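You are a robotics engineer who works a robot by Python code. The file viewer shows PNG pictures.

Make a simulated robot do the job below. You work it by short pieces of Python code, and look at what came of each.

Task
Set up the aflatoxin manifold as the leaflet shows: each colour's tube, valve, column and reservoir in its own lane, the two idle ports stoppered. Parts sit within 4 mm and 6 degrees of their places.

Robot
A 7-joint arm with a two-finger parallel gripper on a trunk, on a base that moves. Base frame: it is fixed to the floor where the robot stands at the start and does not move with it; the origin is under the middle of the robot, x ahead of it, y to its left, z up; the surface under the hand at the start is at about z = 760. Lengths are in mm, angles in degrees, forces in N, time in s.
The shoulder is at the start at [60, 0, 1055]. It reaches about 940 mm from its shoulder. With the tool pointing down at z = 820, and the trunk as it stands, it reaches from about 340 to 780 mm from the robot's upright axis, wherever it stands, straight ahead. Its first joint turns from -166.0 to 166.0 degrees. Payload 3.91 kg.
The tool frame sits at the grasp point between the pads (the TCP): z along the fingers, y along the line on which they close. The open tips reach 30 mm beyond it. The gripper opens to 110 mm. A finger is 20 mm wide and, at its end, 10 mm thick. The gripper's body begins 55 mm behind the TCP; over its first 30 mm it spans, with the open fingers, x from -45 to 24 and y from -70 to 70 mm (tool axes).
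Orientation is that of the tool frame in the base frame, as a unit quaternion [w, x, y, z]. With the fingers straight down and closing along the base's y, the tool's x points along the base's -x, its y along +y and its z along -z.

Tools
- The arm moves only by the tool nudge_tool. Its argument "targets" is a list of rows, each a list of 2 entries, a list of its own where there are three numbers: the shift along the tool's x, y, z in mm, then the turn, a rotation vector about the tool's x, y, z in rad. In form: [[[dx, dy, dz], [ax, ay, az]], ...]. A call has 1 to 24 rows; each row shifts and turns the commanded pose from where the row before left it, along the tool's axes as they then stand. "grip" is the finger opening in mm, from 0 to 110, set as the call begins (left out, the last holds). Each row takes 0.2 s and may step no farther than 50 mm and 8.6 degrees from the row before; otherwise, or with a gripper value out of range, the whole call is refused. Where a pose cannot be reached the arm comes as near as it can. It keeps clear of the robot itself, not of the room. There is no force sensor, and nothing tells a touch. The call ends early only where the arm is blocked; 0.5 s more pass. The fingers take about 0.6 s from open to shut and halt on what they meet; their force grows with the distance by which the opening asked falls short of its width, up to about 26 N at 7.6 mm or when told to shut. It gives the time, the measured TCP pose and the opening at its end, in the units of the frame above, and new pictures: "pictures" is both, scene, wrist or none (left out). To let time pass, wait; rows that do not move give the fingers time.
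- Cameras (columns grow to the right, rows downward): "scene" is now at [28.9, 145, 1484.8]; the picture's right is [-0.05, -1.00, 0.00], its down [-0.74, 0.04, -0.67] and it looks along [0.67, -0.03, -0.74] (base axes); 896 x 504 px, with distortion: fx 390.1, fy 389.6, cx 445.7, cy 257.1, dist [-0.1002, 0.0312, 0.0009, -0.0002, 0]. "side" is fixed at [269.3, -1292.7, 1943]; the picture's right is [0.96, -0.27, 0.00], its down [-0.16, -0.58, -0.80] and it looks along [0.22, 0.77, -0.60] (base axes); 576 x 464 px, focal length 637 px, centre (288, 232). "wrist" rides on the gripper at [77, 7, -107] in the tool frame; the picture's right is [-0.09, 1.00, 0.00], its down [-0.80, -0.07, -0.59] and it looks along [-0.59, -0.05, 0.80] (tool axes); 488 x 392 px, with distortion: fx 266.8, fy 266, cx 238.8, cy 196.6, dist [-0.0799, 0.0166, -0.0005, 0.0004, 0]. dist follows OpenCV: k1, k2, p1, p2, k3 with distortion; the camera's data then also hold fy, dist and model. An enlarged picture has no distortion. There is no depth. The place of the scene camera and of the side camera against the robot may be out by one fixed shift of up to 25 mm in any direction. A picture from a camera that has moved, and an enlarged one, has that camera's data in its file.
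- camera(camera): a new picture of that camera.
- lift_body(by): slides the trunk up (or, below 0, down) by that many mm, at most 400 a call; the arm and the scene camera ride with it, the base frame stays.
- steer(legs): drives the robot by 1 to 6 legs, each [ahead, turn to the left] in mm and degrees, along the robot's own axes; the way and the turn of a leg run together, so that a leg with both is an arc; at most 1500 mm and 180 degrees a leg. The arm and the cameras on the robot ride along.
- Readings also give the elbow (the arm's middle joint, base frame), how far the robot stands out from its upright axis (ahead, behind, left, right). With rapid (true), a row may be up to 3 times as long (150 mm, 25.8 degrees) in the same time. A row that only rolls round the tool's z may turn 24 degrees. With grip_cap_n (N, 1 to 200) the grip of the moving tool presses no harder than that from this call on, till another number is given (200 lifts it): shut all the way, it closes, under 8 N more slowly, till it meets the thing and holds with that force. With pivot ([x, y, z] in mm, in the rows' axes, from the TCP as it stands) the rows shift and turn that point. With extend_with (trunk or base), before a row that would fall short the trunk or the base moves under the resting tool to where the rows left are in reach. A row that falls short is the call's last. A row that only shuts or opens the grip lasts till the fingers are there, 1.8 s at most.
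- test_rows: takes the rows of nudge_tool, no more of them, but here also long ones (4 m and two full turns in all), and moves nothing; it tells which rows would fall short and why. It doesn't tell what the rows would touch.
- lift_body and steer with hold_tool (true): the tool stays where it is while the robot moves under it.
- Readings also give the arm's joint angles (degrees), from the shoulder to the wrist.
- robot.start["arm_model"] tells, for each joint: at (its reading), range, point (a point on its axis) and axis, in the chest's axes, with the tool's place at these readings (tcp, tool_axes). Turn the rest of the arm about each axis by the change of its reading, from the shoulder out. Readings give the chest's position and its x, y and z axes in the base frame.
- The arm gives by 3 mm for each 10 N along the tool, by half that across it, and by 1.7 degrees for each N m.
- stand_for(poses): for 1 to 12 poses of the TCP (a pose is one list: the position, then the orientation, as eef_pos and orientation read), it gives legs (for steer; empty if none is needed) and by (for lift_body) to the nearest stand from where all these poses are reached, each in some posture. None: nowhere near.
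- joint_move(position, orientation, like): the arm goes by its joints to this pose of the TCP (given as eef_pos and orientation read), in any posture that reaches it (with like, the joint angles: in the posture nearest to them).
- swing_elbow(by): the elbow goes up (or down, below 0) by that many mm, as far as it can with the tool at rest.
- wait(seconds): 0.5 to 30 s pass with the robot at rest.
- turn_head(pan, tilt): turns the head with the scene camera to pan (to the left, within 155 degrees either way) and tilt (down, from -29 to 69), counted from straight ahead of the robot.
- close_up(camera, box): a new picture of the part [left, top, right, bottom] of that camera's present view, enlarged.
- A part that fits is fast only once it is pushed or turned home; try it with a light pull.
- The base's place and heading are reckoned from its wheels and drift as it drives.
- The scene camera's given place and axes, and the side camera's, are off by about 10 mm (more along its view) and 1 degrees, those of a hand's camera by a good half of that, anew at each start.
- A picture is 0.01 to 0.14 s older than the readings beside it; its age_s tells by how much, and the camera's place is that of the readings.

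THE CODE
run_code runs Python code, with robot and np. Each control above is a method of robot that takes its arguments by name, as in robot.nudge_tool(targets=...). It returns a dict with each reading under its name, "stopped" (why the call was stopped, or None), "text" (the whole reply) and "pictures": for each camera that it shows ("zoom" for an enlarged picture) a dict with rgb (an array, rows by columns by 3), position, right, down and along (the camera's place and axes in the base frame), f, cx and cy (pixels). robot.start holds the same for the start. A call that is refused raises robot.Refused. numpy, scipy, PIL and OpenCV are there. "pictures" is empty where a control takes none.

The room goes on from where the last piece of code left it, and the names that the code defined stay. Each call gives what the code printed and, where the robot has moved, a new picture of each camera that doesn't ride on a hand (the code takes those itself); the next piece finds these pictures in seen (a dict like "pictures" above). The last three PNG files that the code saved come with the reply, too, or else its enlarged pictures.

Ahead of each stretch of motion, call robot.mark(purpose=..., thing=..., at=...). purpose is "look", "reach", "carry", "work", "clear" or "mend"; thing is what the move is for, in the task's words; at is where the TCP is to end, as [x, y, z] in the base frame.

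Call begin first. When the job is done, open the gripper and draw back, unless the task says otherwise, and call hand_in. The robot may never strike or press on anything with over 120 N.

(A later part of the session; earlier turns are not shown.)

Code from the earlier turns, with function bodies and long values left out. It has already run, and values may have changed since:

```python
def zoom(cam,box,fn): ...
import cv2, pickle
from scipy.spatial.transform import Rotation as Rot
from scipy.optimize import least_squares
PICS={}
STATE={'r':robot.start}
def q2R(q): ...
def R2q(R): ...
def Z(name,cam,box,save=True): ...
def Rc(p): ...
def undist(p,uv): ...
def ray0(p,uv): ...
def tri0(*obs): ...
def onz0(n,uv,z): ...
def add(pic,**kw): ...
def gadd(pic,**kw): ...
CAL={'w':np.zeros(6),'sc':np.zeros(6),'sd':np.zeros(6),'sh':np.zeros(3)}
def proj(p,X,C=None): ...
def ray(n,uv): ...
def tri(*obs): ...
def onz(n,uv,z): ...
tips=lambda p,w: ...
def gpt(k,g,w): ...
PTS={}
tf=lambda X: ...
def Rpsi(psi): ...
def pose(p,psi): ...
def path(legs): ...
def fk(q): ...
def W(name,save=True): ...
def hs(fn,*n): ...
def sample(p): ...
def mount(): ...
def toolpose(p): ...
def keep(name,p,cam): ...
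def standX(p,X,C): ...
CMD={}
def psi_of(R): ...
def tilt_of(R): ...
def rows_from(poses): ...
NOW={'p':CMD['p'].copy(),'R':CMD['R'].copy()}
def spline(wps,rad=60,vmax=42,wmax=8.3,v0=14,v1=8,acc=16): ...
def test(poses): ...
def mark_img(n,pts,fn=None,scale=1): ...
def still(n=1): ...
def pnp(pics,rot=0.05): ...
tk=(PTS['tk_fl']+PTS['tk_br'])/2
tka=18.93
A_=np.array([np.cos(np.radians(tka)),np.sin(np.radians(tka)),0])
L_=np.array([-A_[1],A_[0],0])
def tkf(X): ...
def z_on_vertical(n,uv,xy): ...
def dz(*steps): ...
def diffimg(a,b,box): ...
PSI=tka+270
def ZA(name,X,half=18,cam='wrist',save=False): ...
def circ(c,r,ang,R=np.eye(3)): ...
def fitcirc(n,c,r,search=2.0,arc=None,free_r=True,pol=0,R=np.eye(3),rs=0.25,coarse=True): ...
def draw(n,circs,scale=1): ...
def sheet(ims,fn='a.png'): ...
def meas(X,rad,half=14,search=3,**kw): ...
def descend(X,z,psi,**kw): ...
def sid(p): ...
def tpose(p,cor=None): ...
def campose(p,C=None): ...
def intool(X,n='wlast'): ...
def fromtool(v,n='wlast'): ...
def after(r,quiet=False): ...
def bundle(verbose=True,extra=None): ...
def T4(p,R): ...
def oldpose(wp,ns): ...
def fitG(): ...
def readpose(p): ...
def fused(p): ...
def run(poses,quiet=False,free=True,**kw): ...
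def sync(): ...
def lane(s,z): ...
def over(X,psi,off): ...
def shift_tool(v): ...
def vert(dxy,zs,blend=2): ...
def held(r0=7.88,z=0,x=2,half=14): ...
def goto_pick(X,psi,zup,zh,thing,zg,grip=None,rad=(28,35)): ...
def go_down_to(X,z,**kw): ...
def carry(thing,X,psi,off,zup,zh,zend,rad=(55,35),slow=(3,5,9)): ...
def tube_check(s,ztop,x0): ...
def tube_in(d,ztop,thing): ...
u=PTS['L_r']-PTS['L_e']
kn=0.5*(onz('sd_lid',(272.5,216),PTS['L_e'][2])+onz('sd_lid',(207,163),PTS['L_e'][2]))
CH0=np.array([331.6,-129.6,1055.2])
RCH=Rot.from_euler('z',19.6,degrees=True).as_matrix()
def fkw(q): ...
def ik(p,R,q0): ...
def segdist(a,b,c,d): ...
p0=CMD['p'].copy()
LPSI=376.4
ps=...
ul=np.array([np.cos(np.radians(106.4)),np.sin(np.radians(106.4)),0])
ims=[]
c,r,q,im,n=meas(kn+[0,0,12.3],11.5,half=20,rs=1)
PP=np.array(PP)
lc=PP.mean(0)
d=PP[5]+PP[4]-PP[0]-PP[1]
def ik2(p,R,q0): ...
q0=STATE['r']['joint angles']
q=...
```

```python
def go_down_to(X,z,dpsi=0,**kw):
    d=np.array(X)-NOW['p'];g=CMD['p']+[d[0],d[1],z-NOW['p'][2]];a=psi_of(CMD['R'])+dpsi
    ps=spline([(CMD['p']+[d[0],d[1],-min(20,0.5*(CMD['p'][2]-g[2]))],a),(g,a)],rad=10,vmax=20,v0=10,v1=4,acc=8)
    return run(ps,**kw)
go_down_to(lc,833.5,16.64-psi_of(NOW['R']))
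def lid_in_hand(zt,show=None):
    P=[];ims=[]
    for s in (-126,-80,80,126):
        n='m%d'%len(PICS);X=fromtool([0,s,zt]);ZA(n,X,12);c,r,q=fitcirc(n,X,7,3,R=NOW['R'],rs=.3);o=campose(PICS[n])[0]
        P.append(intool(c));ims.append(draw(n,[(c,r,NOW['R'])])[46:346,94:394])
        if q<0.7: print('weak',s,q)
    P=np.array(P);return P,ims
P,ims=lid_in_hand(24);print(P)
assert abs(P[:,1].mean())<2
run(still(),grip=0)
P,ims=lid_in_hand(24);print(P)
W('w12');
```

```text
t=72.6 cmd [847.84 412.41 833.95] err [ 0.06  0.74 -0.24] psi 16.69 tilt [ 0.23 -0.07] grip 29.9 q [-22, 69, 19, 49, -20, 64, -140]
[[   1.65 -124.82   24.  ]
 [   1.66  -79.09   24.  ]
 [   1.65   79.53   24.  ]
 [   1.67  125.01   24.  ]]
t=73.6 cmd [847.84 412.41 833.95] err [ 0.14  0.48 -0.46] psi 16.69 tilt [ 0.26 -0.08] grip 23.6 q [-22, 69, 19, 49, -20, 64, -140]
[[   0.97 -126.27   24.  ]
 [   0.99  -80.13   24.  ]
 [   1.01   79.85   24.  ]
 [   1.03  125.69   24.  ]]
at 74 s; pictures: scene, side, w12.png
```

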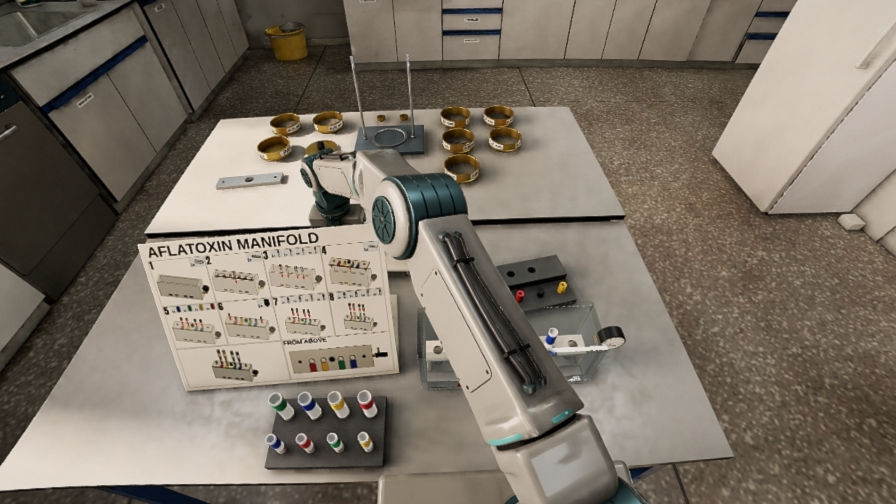

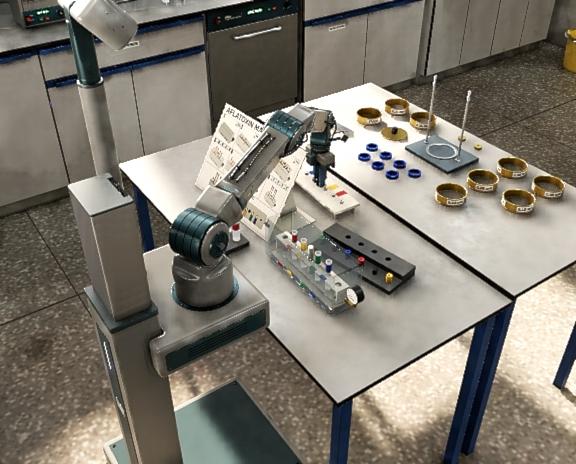

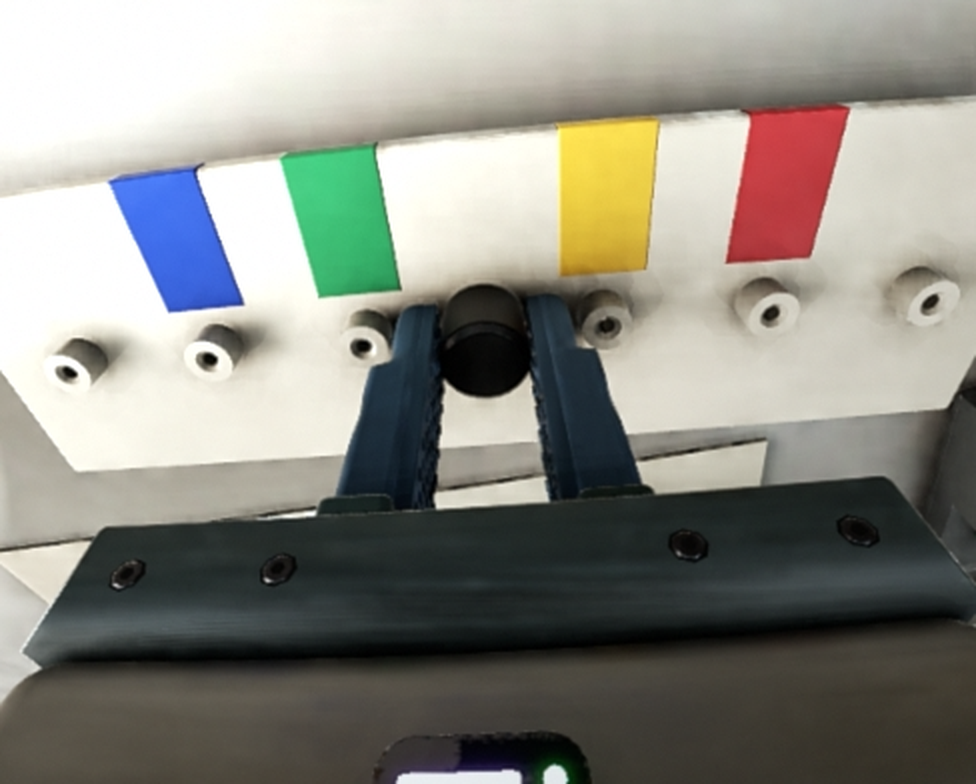

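```python
LF=np.array([(1-a)*((1-b)*PTS['lf_br']+b*PTS['lf_tr'])+a*((1-b)*PTS['lf_bl']+b*PTS['lf_tl']) for a in np.linspace(0,1,40) for b in np.linspace(0,1,30)])
def lid_clear(ps):
    m=[]
    for p,R in ps:
        q=(LF-p)@R;d=np.maximum(np.abs(q-[1,0,49])-[50,161,25],0);m.append(np.linalg.norm(d,axis=1).min())
    return np.round(m).astype(int)
fitG();first=dz(3,6,11);kc=dict(CMD);CMD['p']=first[-1][0].copy();p0=CMD['p']
ps1=first+spline([((p0[0],p0[1],1005),376.7),((905,130,1005),352)],rad=[90],v0=18,vmax=36)
CMD['p'],CMD['R']=ps1[-1]
gl=over(tk,tka+180,(1.0,-0.2))
ps2=spline([((gl[0],gl[1],1005),tka+180),((gl[0],gl[1],982),tka+180)],rad=[20],vmax=40)
CMD.update(kc)
print(len(ps1),lid_clear(ps1),len(ps2),lid_clear(ps2));test(ps1)
robot.mark(purpose='carry',thing='lid',at=[float(gl[0]),float(gl[1]),938])
assert lid_clear(ps1).min()>35
run(ps1)
P,ims=lid_in_hand(24);print(P)
ZA('d13',fromtool([0,0,40]),170,'side',True);ZA('s13',fromtool([0,0,40]),110,'scene',True);
```

```text
17 [180 177 172 163 148 131 112  96  86  83  84  87  93 102 112 120 123] 21 [125 127 130 133 135 135 135 134 128 121 113 105  97  88  78  68  60  55  53  52  50]
17 every row is in reach
t=77.4 cmd [ 905.  130. 1005.] err [ 0.1  -1.62 -0.17] psi 352.23 tilt [-0.05 -0.11] grip 23.6 q [6, 35, 16, 85, -10, 61, -140]
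[[   1.01 -126.23   24.  ]
 [   1.    -80.11   24.  ]
 [   1.01   79.85   24.  ]
 [   1.03  125.7    24.  ]]
at 77 s; pictures: scene, side, d13.png, s13.png
```

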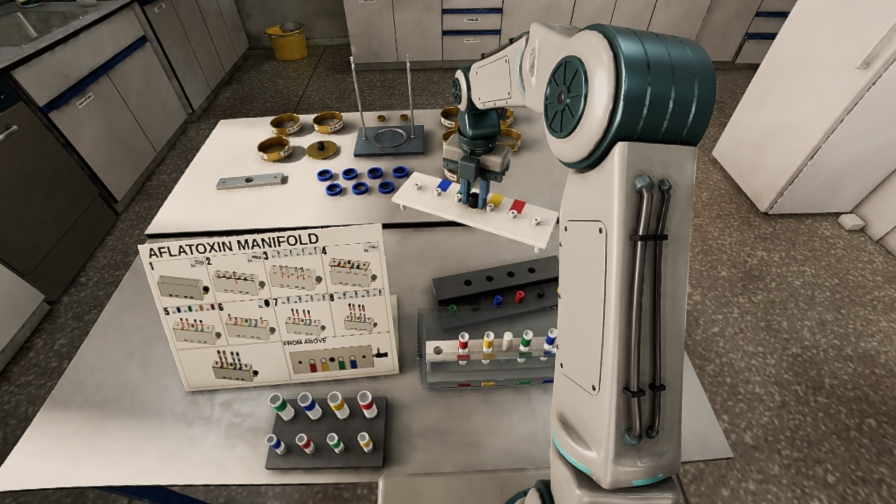

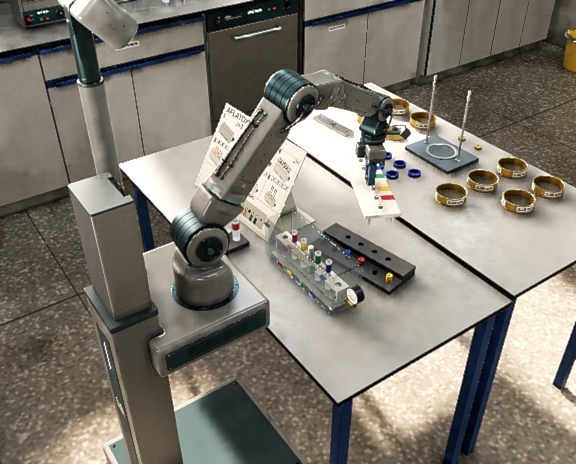

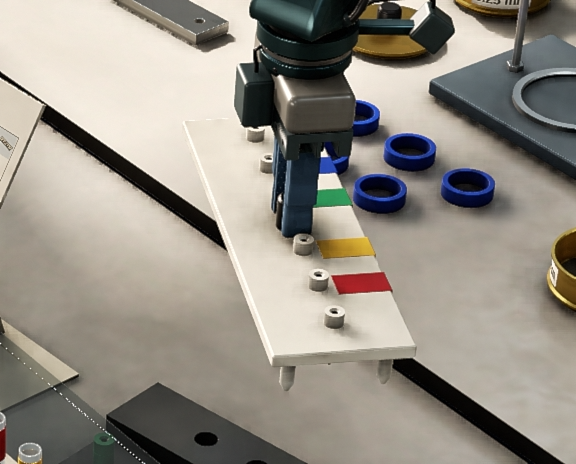

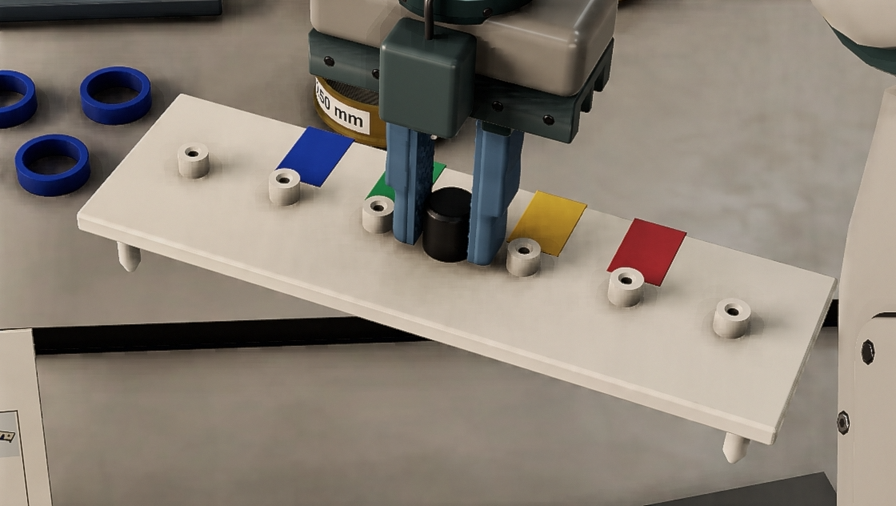

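```python
run(ps2)
W('w13')
P,ims=lid_in_hand(24);print(P)
ZA('s14',lane(0,900),110,'scene',True);
```

```text
t=82.0 cmd [698.82   6.13 982.  ] err [-0.79 -0.97 -0.82] psi 199.12 tilt [0.08 0.17] grip 23.6 q [-9, 6, -9, 134, 2, 40, 0]
[[   0.97 -126.23   24.  ]
 [   0.99  -80.11   24.  ]
 [   1.     79.86   24.  ]
 [   1.03  125.71   24.  ]]
at 82 s; pictures: scene, side, w13.png, s14.png
```

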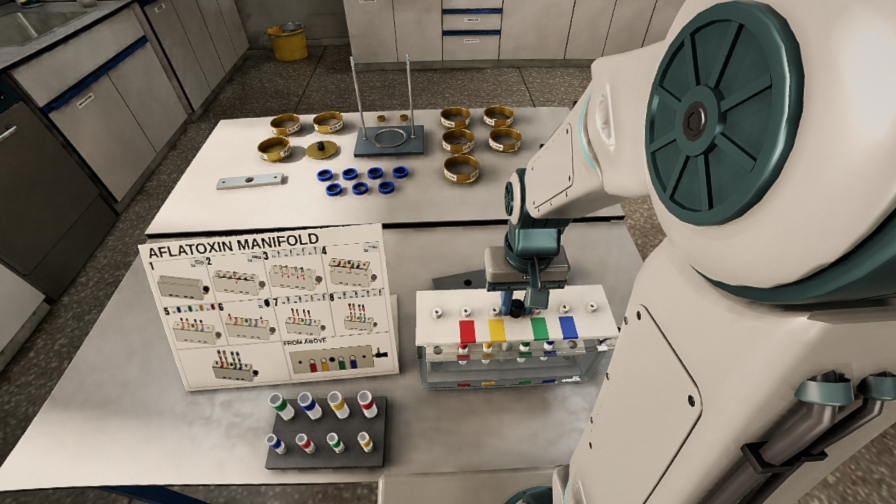

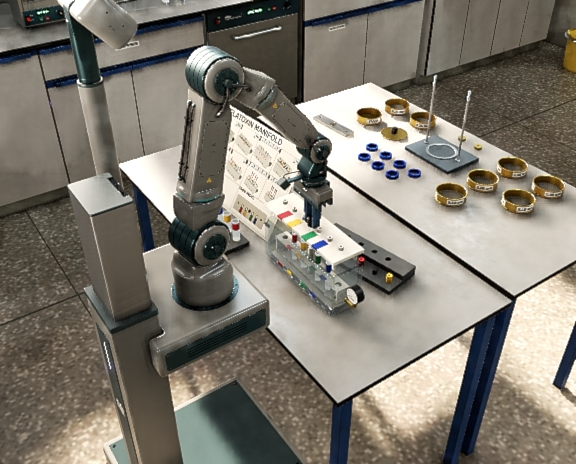

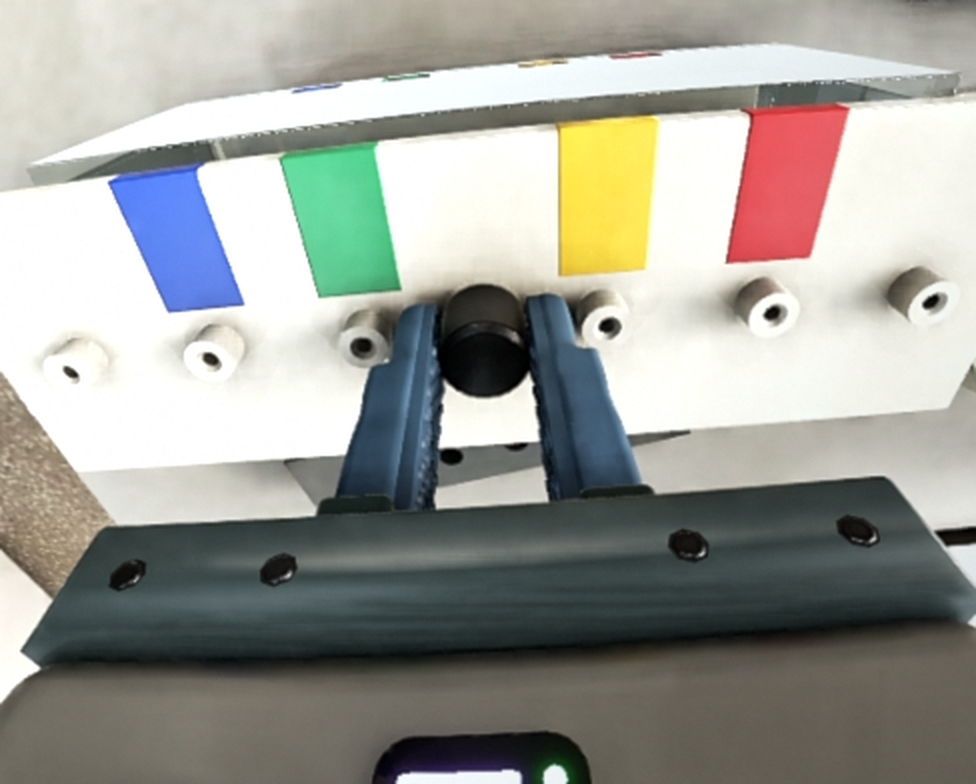

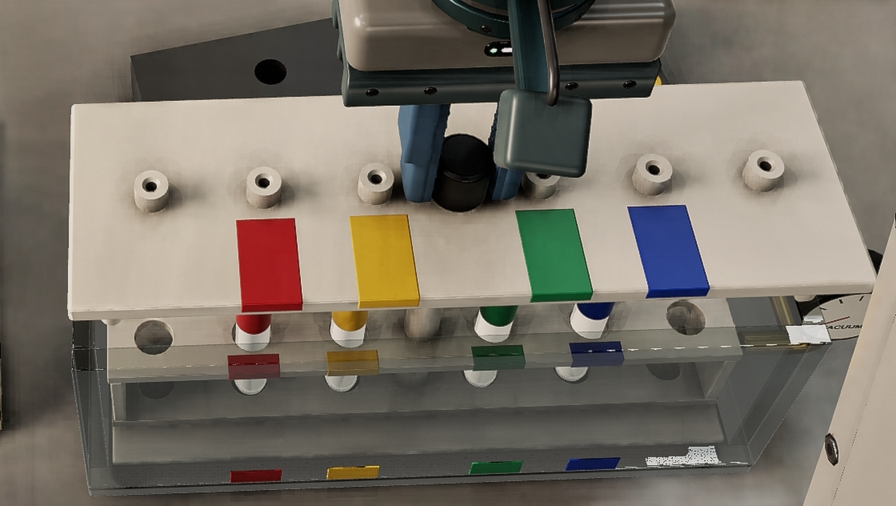

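```python
Z('w13_l','wrist',[0,55,82,121]);Z('w13_r','wrist',[406,10,488,76])
print('lid by tool',tkf(fromtool([1,126-.25,24])),tkf(fromtool([1,-126-.25,24])))
zp=fromtool([0,0,24])[2]
for s in (126,80,-80,-126):
    c,r,q=fitcirc('s14',lane(s,zp),7,2.5);print('scene port',tkf(c),r,q)
print('scene corners',tkf(onz('s14',(832,342),894.3)),tkf(onz('s14',(72,370),894.3)))
for n in ['w13_l','w13_r']: print(proj(PICS[n],[lane(s,894.3)-49*A_ for s in (-158.7,158.7)]))
```

```text
lid by tool [ -0.95 125.64 957.84] [  -0.1  -126.36  957.25]
scene port [ -1.   124.78 957.55] 6.997885644383503 0.6333333333333333
scene port [ -0.92  78.86 957.55] 6.993614365469377 0.4888888888888889
scene port [ -0.36 -80.87 957.55] 7.020718056052055 0.6
scene port [  -0.21 -126.76  957.55] 7.050230377154536 0.5222222222222223
scene corners [ -48.15 -158.63  894.3 ] [-49.62 159.92 894.3 ]
[[  70.74  166.2 ]
 [2624.99  -94.16]]
[[-2106.44   415.33]
 [  419.18   157.89]]
at 82 s; pictures: w13_l.png, w13_r.png
```

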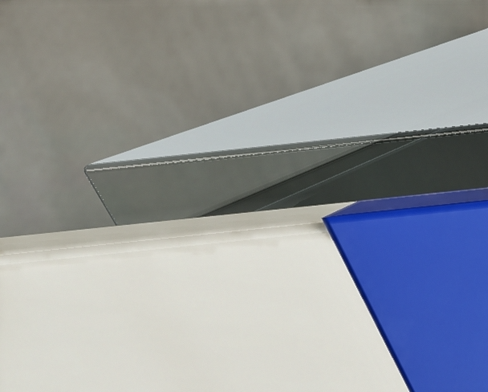

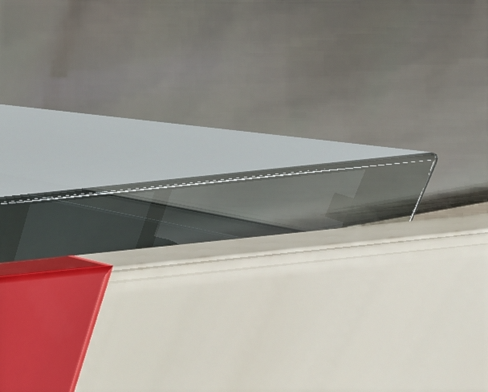

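```python
a,b=tkf(onz('w13_l',(84,167),894.3)),tkf(onz('w13_r',(438,154),894.3));print(a,b)
dl=(a[1]+b[1])/2-(125.64-126.36)/2;da=(a[0]+b[0])/2+49.0-(-0.95-0.1)/2
yaw_t=np.degrees((a[0]-b[0])/(b[1]-a[1]));yaw_l=np.degrees(0.85/252);print(da,dl,yaw_t,yaw_l)
dxy=da*A_+dl*L_
p0=CMD['p'].copy();Rn=Rot.from_euler('z',yaw_t-yaw_l,degrees=True).as_matrix()@CMD['R']
ps=[(np.array([*(p0+dxy*min(1,(i+1)/2))[:2],z]),Rn) for i,z in enumerate([978,973,968,963,957,951,946,943])]
run(ps)
P,ims=lid_in_hand(24);print(P)
ZA('d14',lane(0,890),170,'side',True);
```

```text
[ -48.75 -157.06  894.3 ] [-49.21 160.76 894.3 ]
0.5439451632400406 2.208770097765239 0.08177357903465786 0.19325957375444433
t=83.8 cmd [698.61   8.4  943.  ] err [-1.02 -0.04  0.13] psi 198.97 tilt [0.08 0.08] grip 23.6 q [-9, 11, -8, 136, 3, 33, -1]
[[   1.01 -126.01   24.  ]
 [   1.    -80.04   24.  ]
 [   0.98   79.95   24.  ]
 [   0.98  125.93   24.  ]]
at 84 s; pictures: scene, side, d14.png
```

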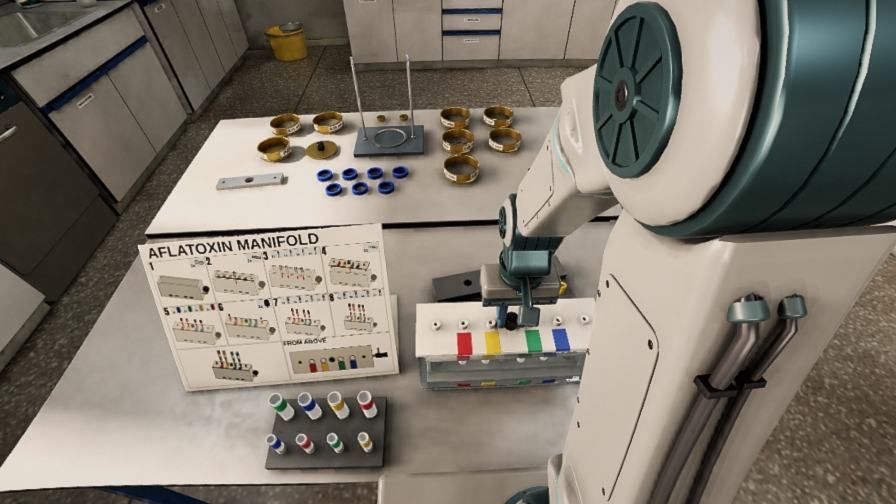

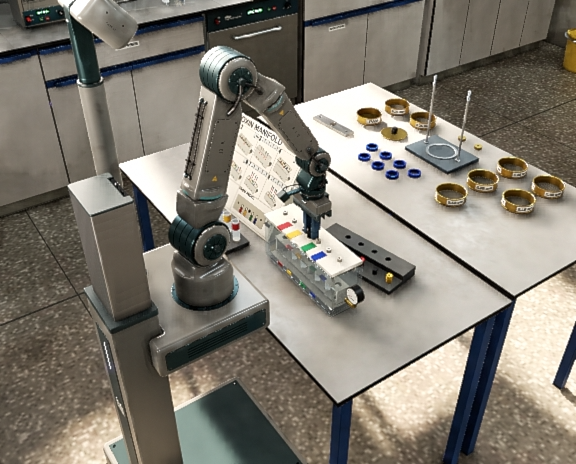

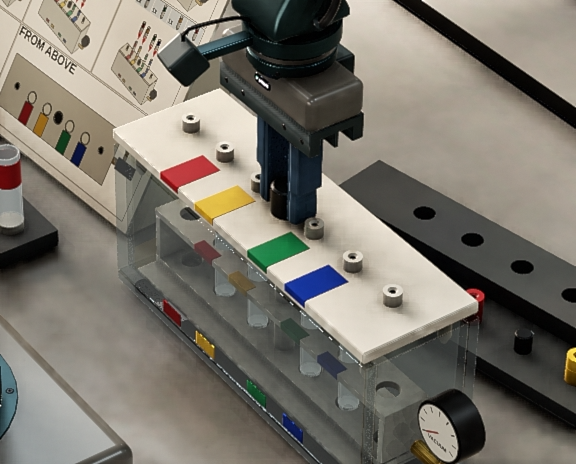

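```python
run(vert([0,0],[940,937.5,935,933]),free=False)
P,ims=lid_in_hand(24);print(P,fromtool([0,0,24]))
ZA('d15',lane(-100,890),70,'side');ZA('s15',lane(100,890),50,'scene');sheet([PICS['d15']['rgb'],PICS['s15']['rgb']])
```

```text
t=84.7 cmd [698.61   8.4  933.  ] err [0.67 0.14 6.07] psi 198.86 tilt [-0.05 -0.01] grip 23.6 q [-9, 12, -8, 136, 3, 32, -1]
[[   0.77 -126.11   24.  ]
 [   0.86  -80.07   24.  ]
 [   1.14   79.92   24.  ]
 [   1.25  125.88   24.  ]] [699.26   8.53 915.07]
at 85 s; pictures: scene, side, a.png
```

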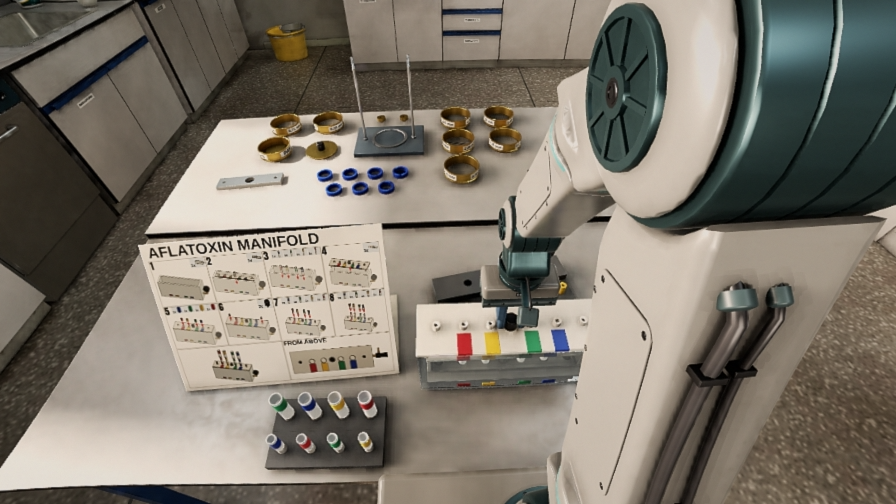

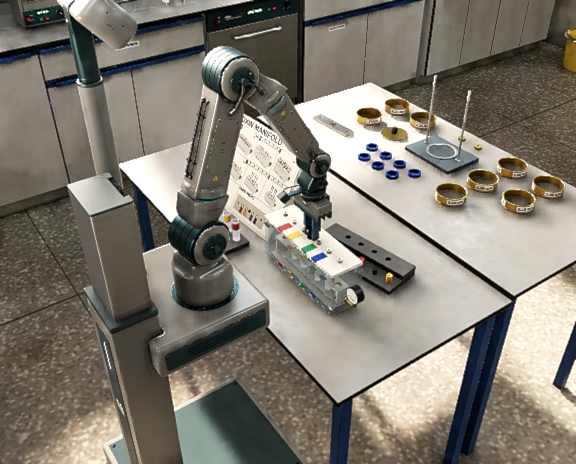

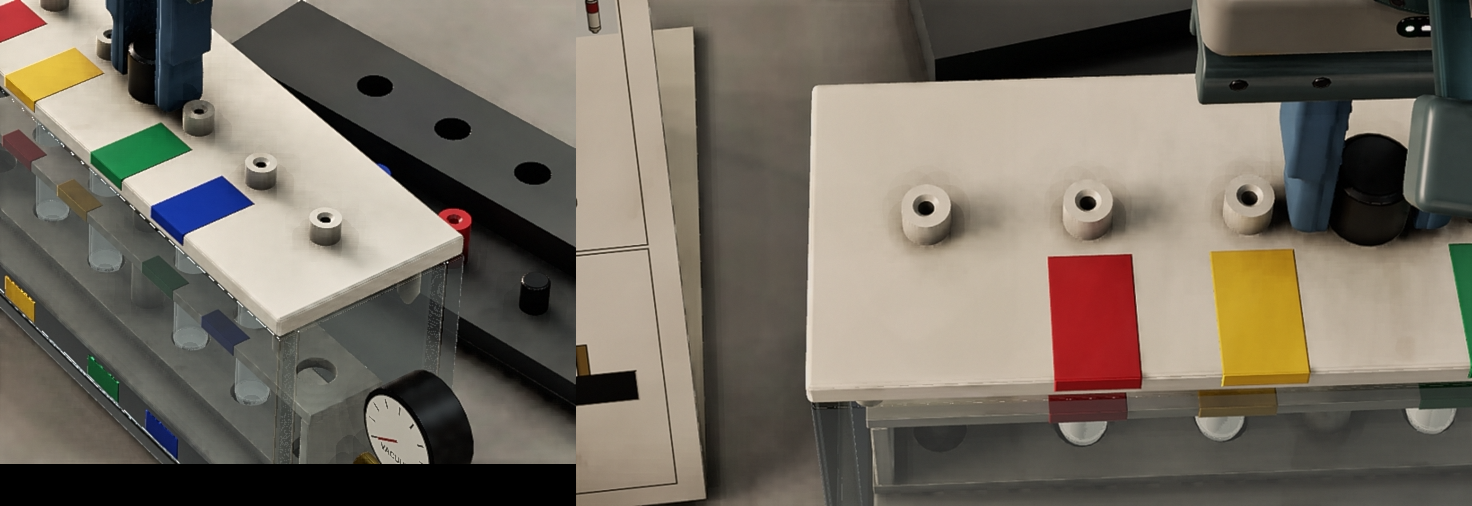

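```python
def scene_ports(ss=(126,80),z=914.5):
    n='m%d'%len(PICS);ZA(n,lane(np.mean(ss),z),40,'scene');out=[]
    for s in ss:
        c,r,q=fitcirc(n,lane(s+0.5,z),7,2.5);out.append(tkf(c))
    return np.array(out)
b4=scene_ports();z0=NOW['p'][2]
run(vert([0,0],[937.5,941]),free=False)
af=scene_ports();print(b4,af,'apparent rise',(af-b4)[:,0]*1.55,'tool rise',NOW['p'][2]-z0)
```

```text
t=85.4 cmd [698.61   8.4  941.  ] err [-0.39  0.17 -0.88] psi 198.74 tilt [ 0.35 -0.15] grip 23.6 q [-9, 11, -8, 136, 2, 32, 0]
[[  0.95 127.13 914.5 ]
 [  0.91  81.2  914.5 ]] [[  0.8  127.52 914.5 ]
 [  0.77  81.51 914.5 ]] apparent rise [-0.23 -0.22] tool rise 1.049883964687524
at 85 s; pictures: scene, side, 268_zoom.png, 271_zoom.png
```

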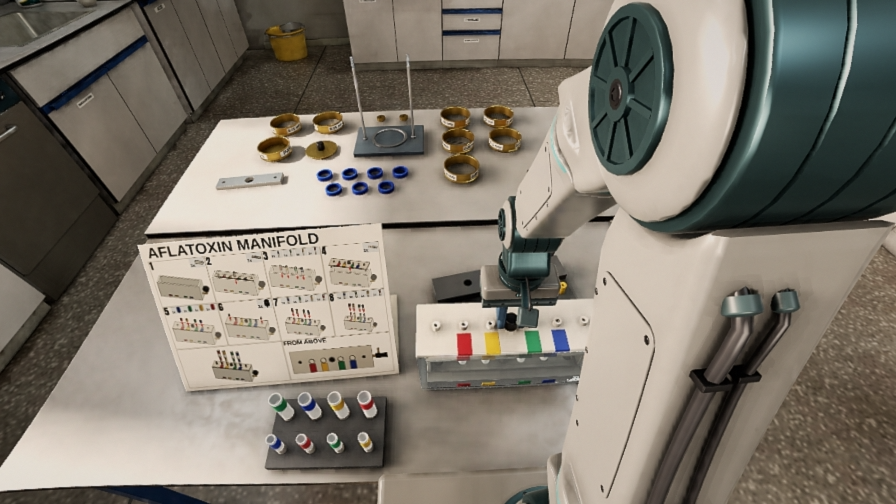

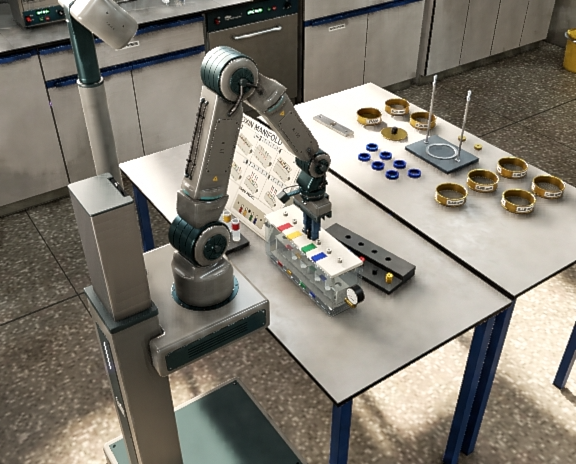

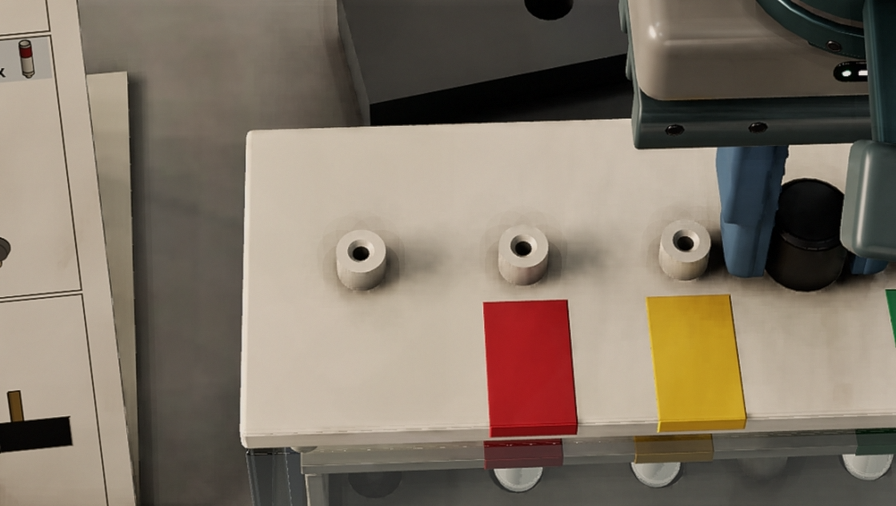

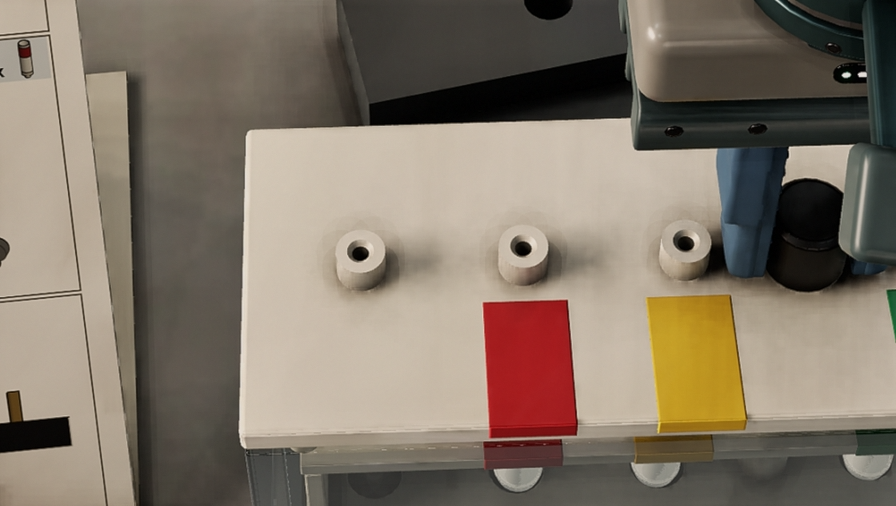

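```python
def tool_hit(n,uv,axis,val):
    p=PICS[n];t,R=tpose(p);o,d=ray(n,uv)
    t2=standX(p,t,CAL);R2=np.array([standX(p,t+R[:,i],CAL)-t2 for i in range(3)]).T
    o=R2.T@(o-t2);d=R2.T@d;return o+d*(val-o[axis])/d[axis]
print('housing',tool_hit('sc_grip',(143,20),0,18),tool_hit('sc_grip',(733,10),0,18),tool_hit('sc_grip',(160,110),0,20),tool_hit('sc_grip',(720,95),0,20))
print('rail',tool_hit('sc_grip',(163,205),0,23),tool_hit('sc_grip',(722,188),0,23),'carrier',tool_hit('sc_grip',(100,215),0,12),tool_hit('sc_grip',(788,200),0,12))
print('box',tool_hit('sd_grip',(405,195),1,-17),tool_hit('sd_grip',(402,120),1,-17),'cam',tool_hit('sd_grip',(75,115),1,-8),tool_hit('sd_grip',(28,75),1,-8))
for k in ['v_g','s_1','v_b','v_r','s_2','v_y']: print(k,PTS[k],tkf(PTS[k]))
```

```text
housing [ 18.    55.51 -96.05] [ 18.   -55.32 -94.05] [ 20.    54.42 -76.84] [ 20.   -53.87 -76.02]
rail [ 23.    56.05 -56.  ] [ 23.   -55.33 -55.51] carrier [ 12.    70.73 -45.01] [ 12.   -71.13 -42.8 ]
box [-43.57 -17.   -60.66] [-44.7  -17.   -94.97] cam [  85.65   -8.   -110.66] [ 101.89   -8.   -130.49]
v_g [771.73 131.33 801.92] [110.59  94.97 801.92]
s_1 [796.5   88.07 792.83] [119.98  46.01 792.83]
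v_b [821.94  45.07 801.97] [130.1   -2.91 801.97]
v_r [847.12   2.06 801.93] [139.96 -51.76 801.93]
s_2 [872.13 -40.95 792.84] [ 149.67 -100.56  792.84]
v_y [897.51 -84.12 801.91] [ 159.67 -149.63  801.91]
at 85 s; pictures: none, as the robot has not moved
```

```python
robot.mark(purpose='clear',thing='lid',at=[698.6,8.4,985])
run(vert([0,0],[939.5]),grip=30,free=False)
P=[];
for s in (-126,-80,80,126):
    c,r,q,im,n=meas(lane(-s+1,914.5),7,half=12,rs=1);P.append(c);print(tkf(c),r,q)
goto_pick(PTS['v_r'],PSI,992,850,'red valve',813,rad=(25,45))
c,r,q,im,n=meas(PTS['v_r'],8);print(c-PTS['v_r'],r,q)
W('w14',False);sheet([im,PICS['w14']['rgb']])
```

```text
t=86.2 cmd [698.61   8.4  939.5 ] err [-1.25  0.18 -0.19] psi 198.94 tilt [0.12 0.25] grip 30.2 q [-9, 12, -8, 136, 3, 32, -1]
[ -0.67 127.7  914.5 ] 6.960021680979843 0.9888888888888889
[ -0.62  81.85 914.5 ] 6.9539281521675145 0.9555555555555556
[ -0.43 -77.3  914.5 ] 6.951092460586312 0.9666666666666667
[  -0.39 -122.97  914.5 ] 6.960107557919557 0.8111111111111111
t=90.0 cmd [847.12   2.06 850.  ] err [-0.81  0.42 -1.4 ] psi 288.83 tilt [0.1  0.05] grip 30.2 q [7, 37, 2, 112, -2, 31, -94]
[-0.25  0.95  0.  ] 7.972094739999387 1.0
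at 90 s; pictures: scene, side, a.png
```

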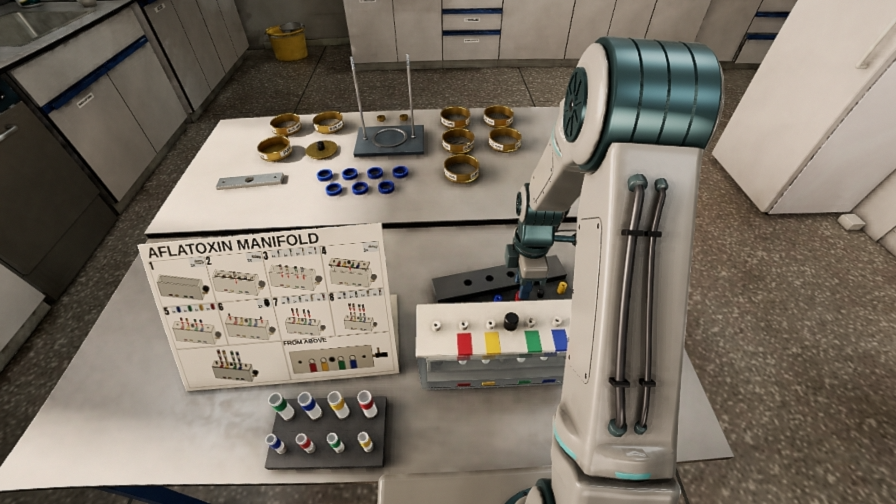

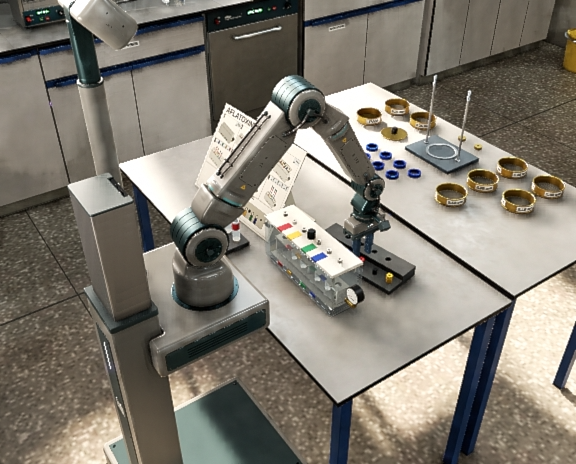

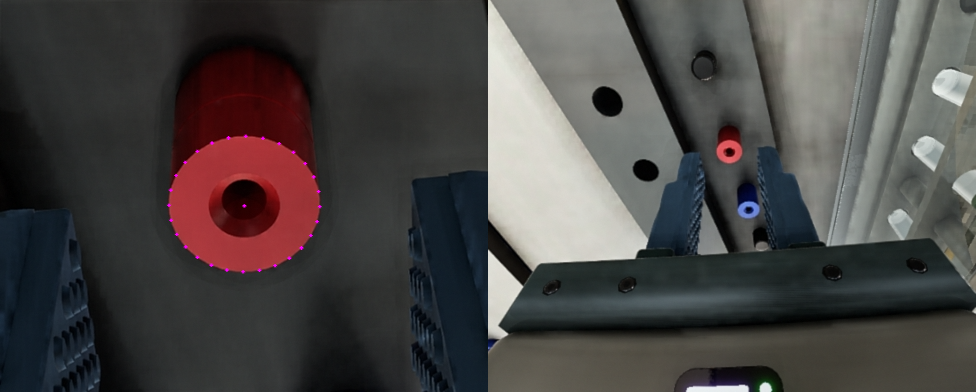

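```python
def circ3d(X,r0,half=14,search=2.5,R=None,**kw):
    """level circle of known radius: its centre in space, the range taken from its size"""
    n='m%d'%len(PICS);ZA(n,X,half);R=np.eye(3) if R is None else R
    c,r,q=fitcirc(n,X,r0,search,R=R,rs=1,**kw);o=campose(PICS[n])[0];c2=o+(c-o)*r0/r
    return c2,q,draw(n,[(c2,r0,R)])
c,q,_=circ3d(PTS['v_r'],8.0);print(c,q)
go_down_to(c,c[2]+11.5)
c1,q,im1=circ3d(fromtool([0,0,11.5]),8.0);print('before',intool(c1),q)
run(still(),grip=0)
c2,q,im2=circ3d(fromtool([0,0,11.5]),8.0,arc=[PSI-65,PSI+65,PSI+115,PSI+245]);h0=intool(c2);print('after',h0,q)
sheet([im1,im2])
```

```text
[846.8    3.28 801.39] 1.0
t=91.1 cmd [847.25   3.05 813.66] err [-0.97  0.53 -0.3 ] psi 288.85 tilt [0.09 0.06] grip 30.2 q [7, 42, 2, 112, -2, 26, -93]
before [ 0.67 -0.69 12.35] 1.0
t=91.7 cmd [847.25   3.05 813.66] err [-0.7   0.13 -0.3 ] psi 288.85 tilt [0.11 0.06] grip 14.8 q [7, 42, 2, 112, -2, 26, -93]
after [ 0.55 -0.13 11.83] 0.9545454545454546
at 92 s; pictures: scene, side, a.png
```

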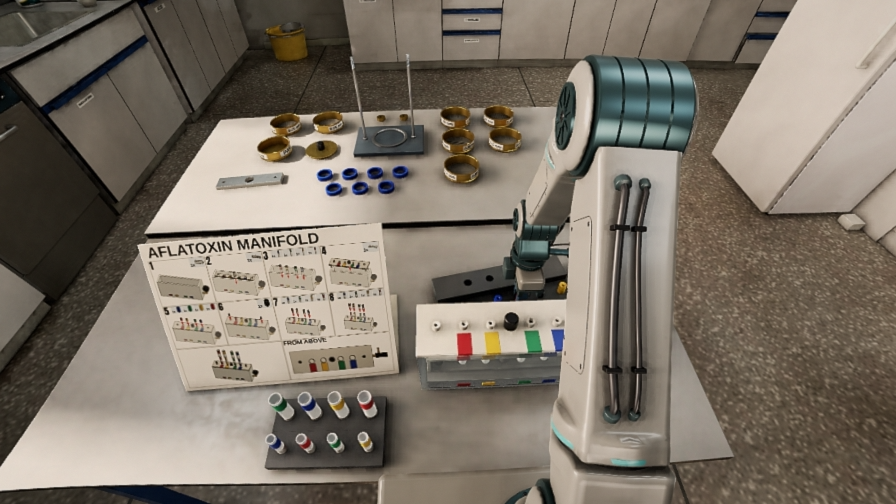

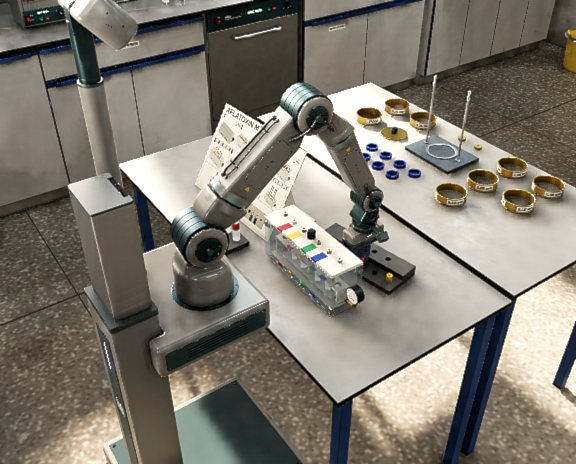

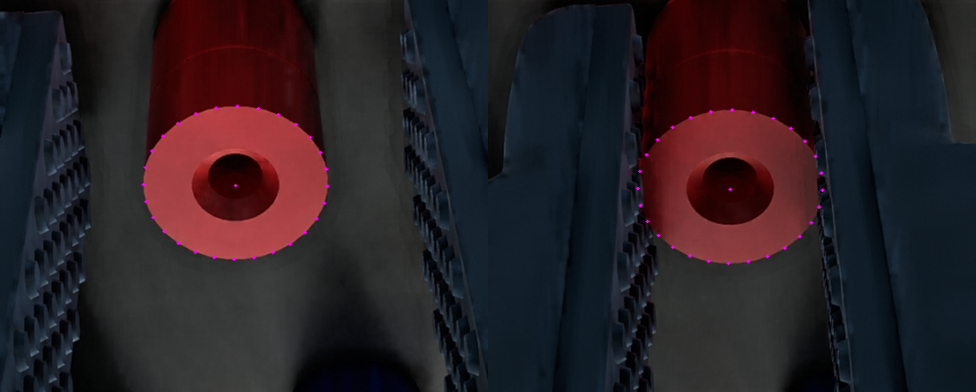

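```python
LC=[0.0,1.8];ZP=914.3
def port(s,z=None): return lane(s+LC[1],ZP if z is None else z)+LC[0]*A_
carry('red valve',port(80),PSI,h0,1005,970,950,rad=(55,30))
VARC=[PSI-65,PSI+65,PSI+115,PSI+245]
c2,q,im2=circ3d(fromtool(h0),8.0,arc=VARC,R=NOW['R']);h=intool(c2);print('held',h,q)
ca,q,im3=circ3d(port(34),7.0);print('neighbour',tkf(ca),q)
cb,q,im4=circ3d(ca+46*L_,7.0,arc=[PSI-85,PSI+85],half=18);print('port',tkf(cb),q,intool(cb))
sheet([im2,im3,im4],'a.png')
ZA('s16',port(80)+[0,0,15],30,'scene');ZA('d16',port(80)+[0,0,15],30,'side');sheet([PICS['s16']['rgb'][:,150:750],PICS['d16']['rgb']],'b.png')
```

```text
t=95.1 cmd [671.1   83.48 970.  ] err [-1.33  0.21  0.84] psi 288.86 tilt [0.06 0.03] grip 14.8 q [-7, 8, 8, 133, -2, 38, -72]
held [ 0.46 -0.11 11.98] 0.7121212121212122
neighbour [  1.11  36.89 913.42] 0.9666666666666667
port [  1.03  83.   913.46] 1.0 [-0.3  -1.75 57.01]
at 95 s; pictures: scene, side, a.png, b.png
```

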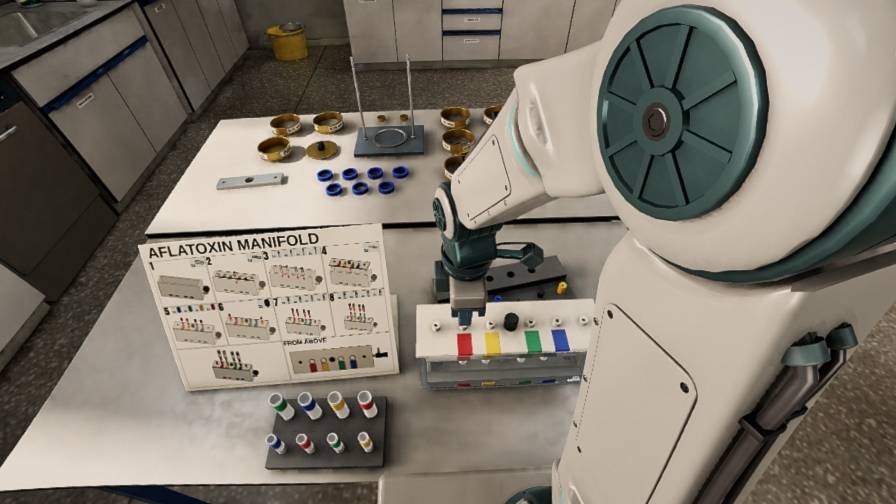

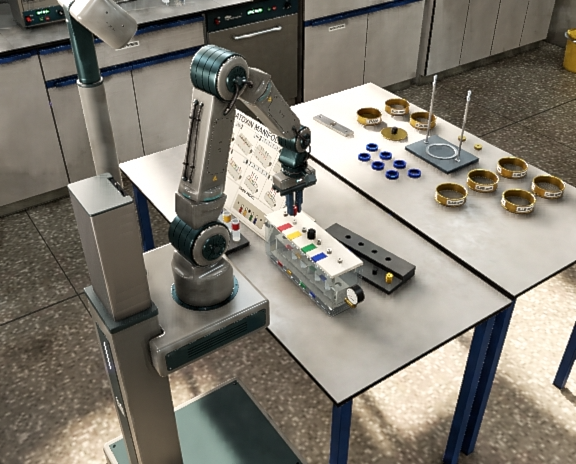

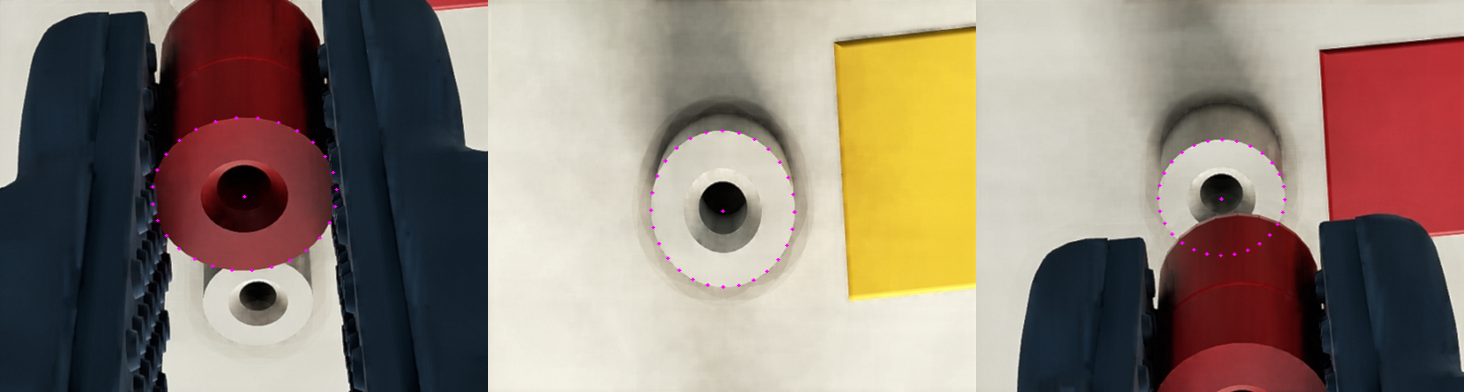

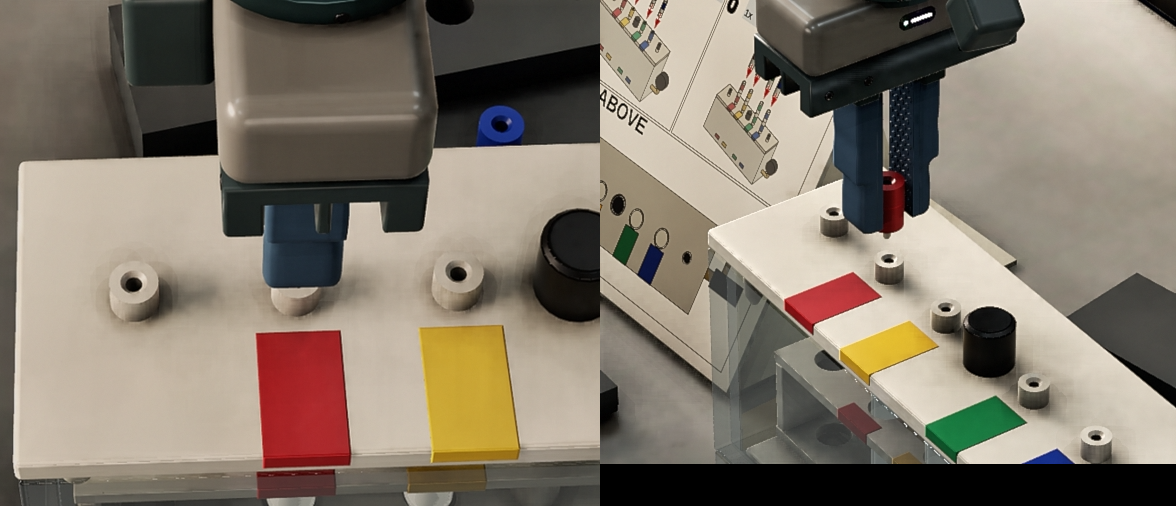

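```python
def probe(nb,hv,r0=8.0,body=24):
    ca,q,im1=circ3d(nb,7.0);a=intool(ca)
    c2,q2,im2=circ3d(fromtool(hv),r0,arc=VARC,R=NOW['R']);h=intool(c2)
    dzv=(c2-ca)[2]
    print('  landmark in tool',a,'q %.2f'%q,'part',h,'q %.2f'%q2,'top above landmark %.2f'%dzv,'cmd z - landmark dist %.2f'%(CMD['p'][2]-(NOW['p']-ca)[2]),'side',(c2-ca)@A_,(c2-ca)@L_)
    return dzv,[im1,im2]
d=intool(cb)-h;z0=CMD['p'][2];zs=z0-(d[2]-24);print(d,zs)
probe(ca,h)
run(vert(shift_tool(d),[z0-5,z0-9,z0-12,z0-15,z0-18,zs+0.5]),free=False)
_,ims=probe(ca,h);sheet(ims)
```

```text
[-0.75 -1.63 45.02] 948.9751961510908
  landmark in tool [45.81 -1.91 57.08] q 0.98 part [ 0.48 -0.11 11.95] q 0.73 top above landmark 45.13 cmd z - landmark dist 912.92 side -1.7966767523328342 45.33660470095588
t=96.6 cmd [672.4   84.72 949.48] err [-0.68 -0.83  4.4 ] psi 288.82 tilt [0.22 0.1 ] grip 14.8 q [-7, 11, 8, 134, -3, 35, -72]
  landmark in tool [46.53 -0.23 40.54] q 0.93 part [ 0.53 -0.1  11.85] q 0.73 top above landmark 28.70 cmd z - landmark dist 908.92 side -0.16093141217340173 45.988536665296934
at 97 s; pictures: scene, side, a.png
```

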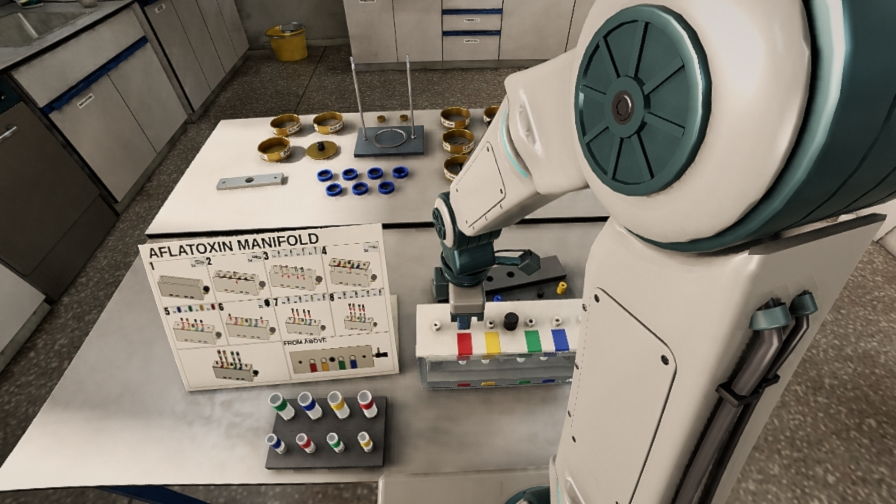

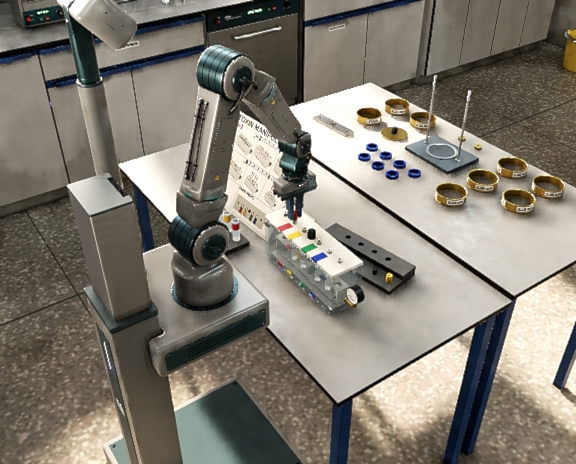

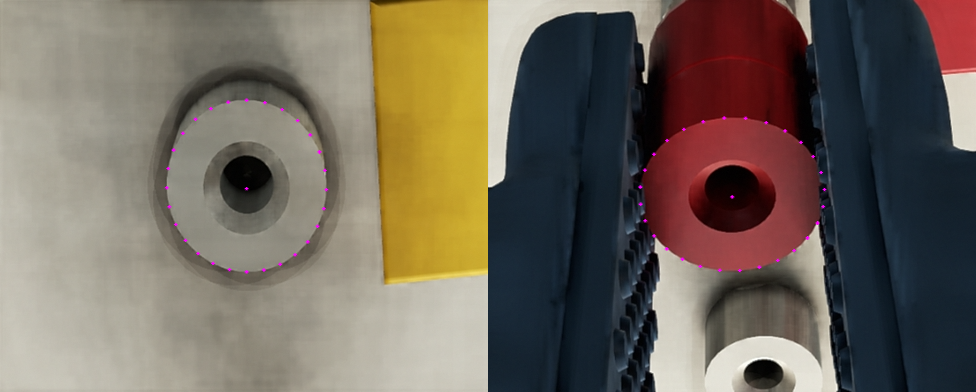

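```python
def crop(n,X,half=45,s=5):
    uv=np.round(proj(PICS[n],X)[0]).astype(int);im=PICS[n]['rgb'][max(uv[1]-half,0):uv[1]+half,max(uv[0]-half,0):uv[0]+half]
    return cv2.resize(im,None,fx=s,fy=s,interpolation=cv2.INTER_CUBIC)
ZA('d17',port(80)+[0,0,15],30,'side')
ZA('w17',fromtool([0,0,35]),14)
sheet([crop('d16',port(80)+[0,0,25],55,4),crop('d17',port(80)+[0,0,15],55,4),PICS['w17']['rgb']])
```

```text
at 97 s; pictures: a.png
```

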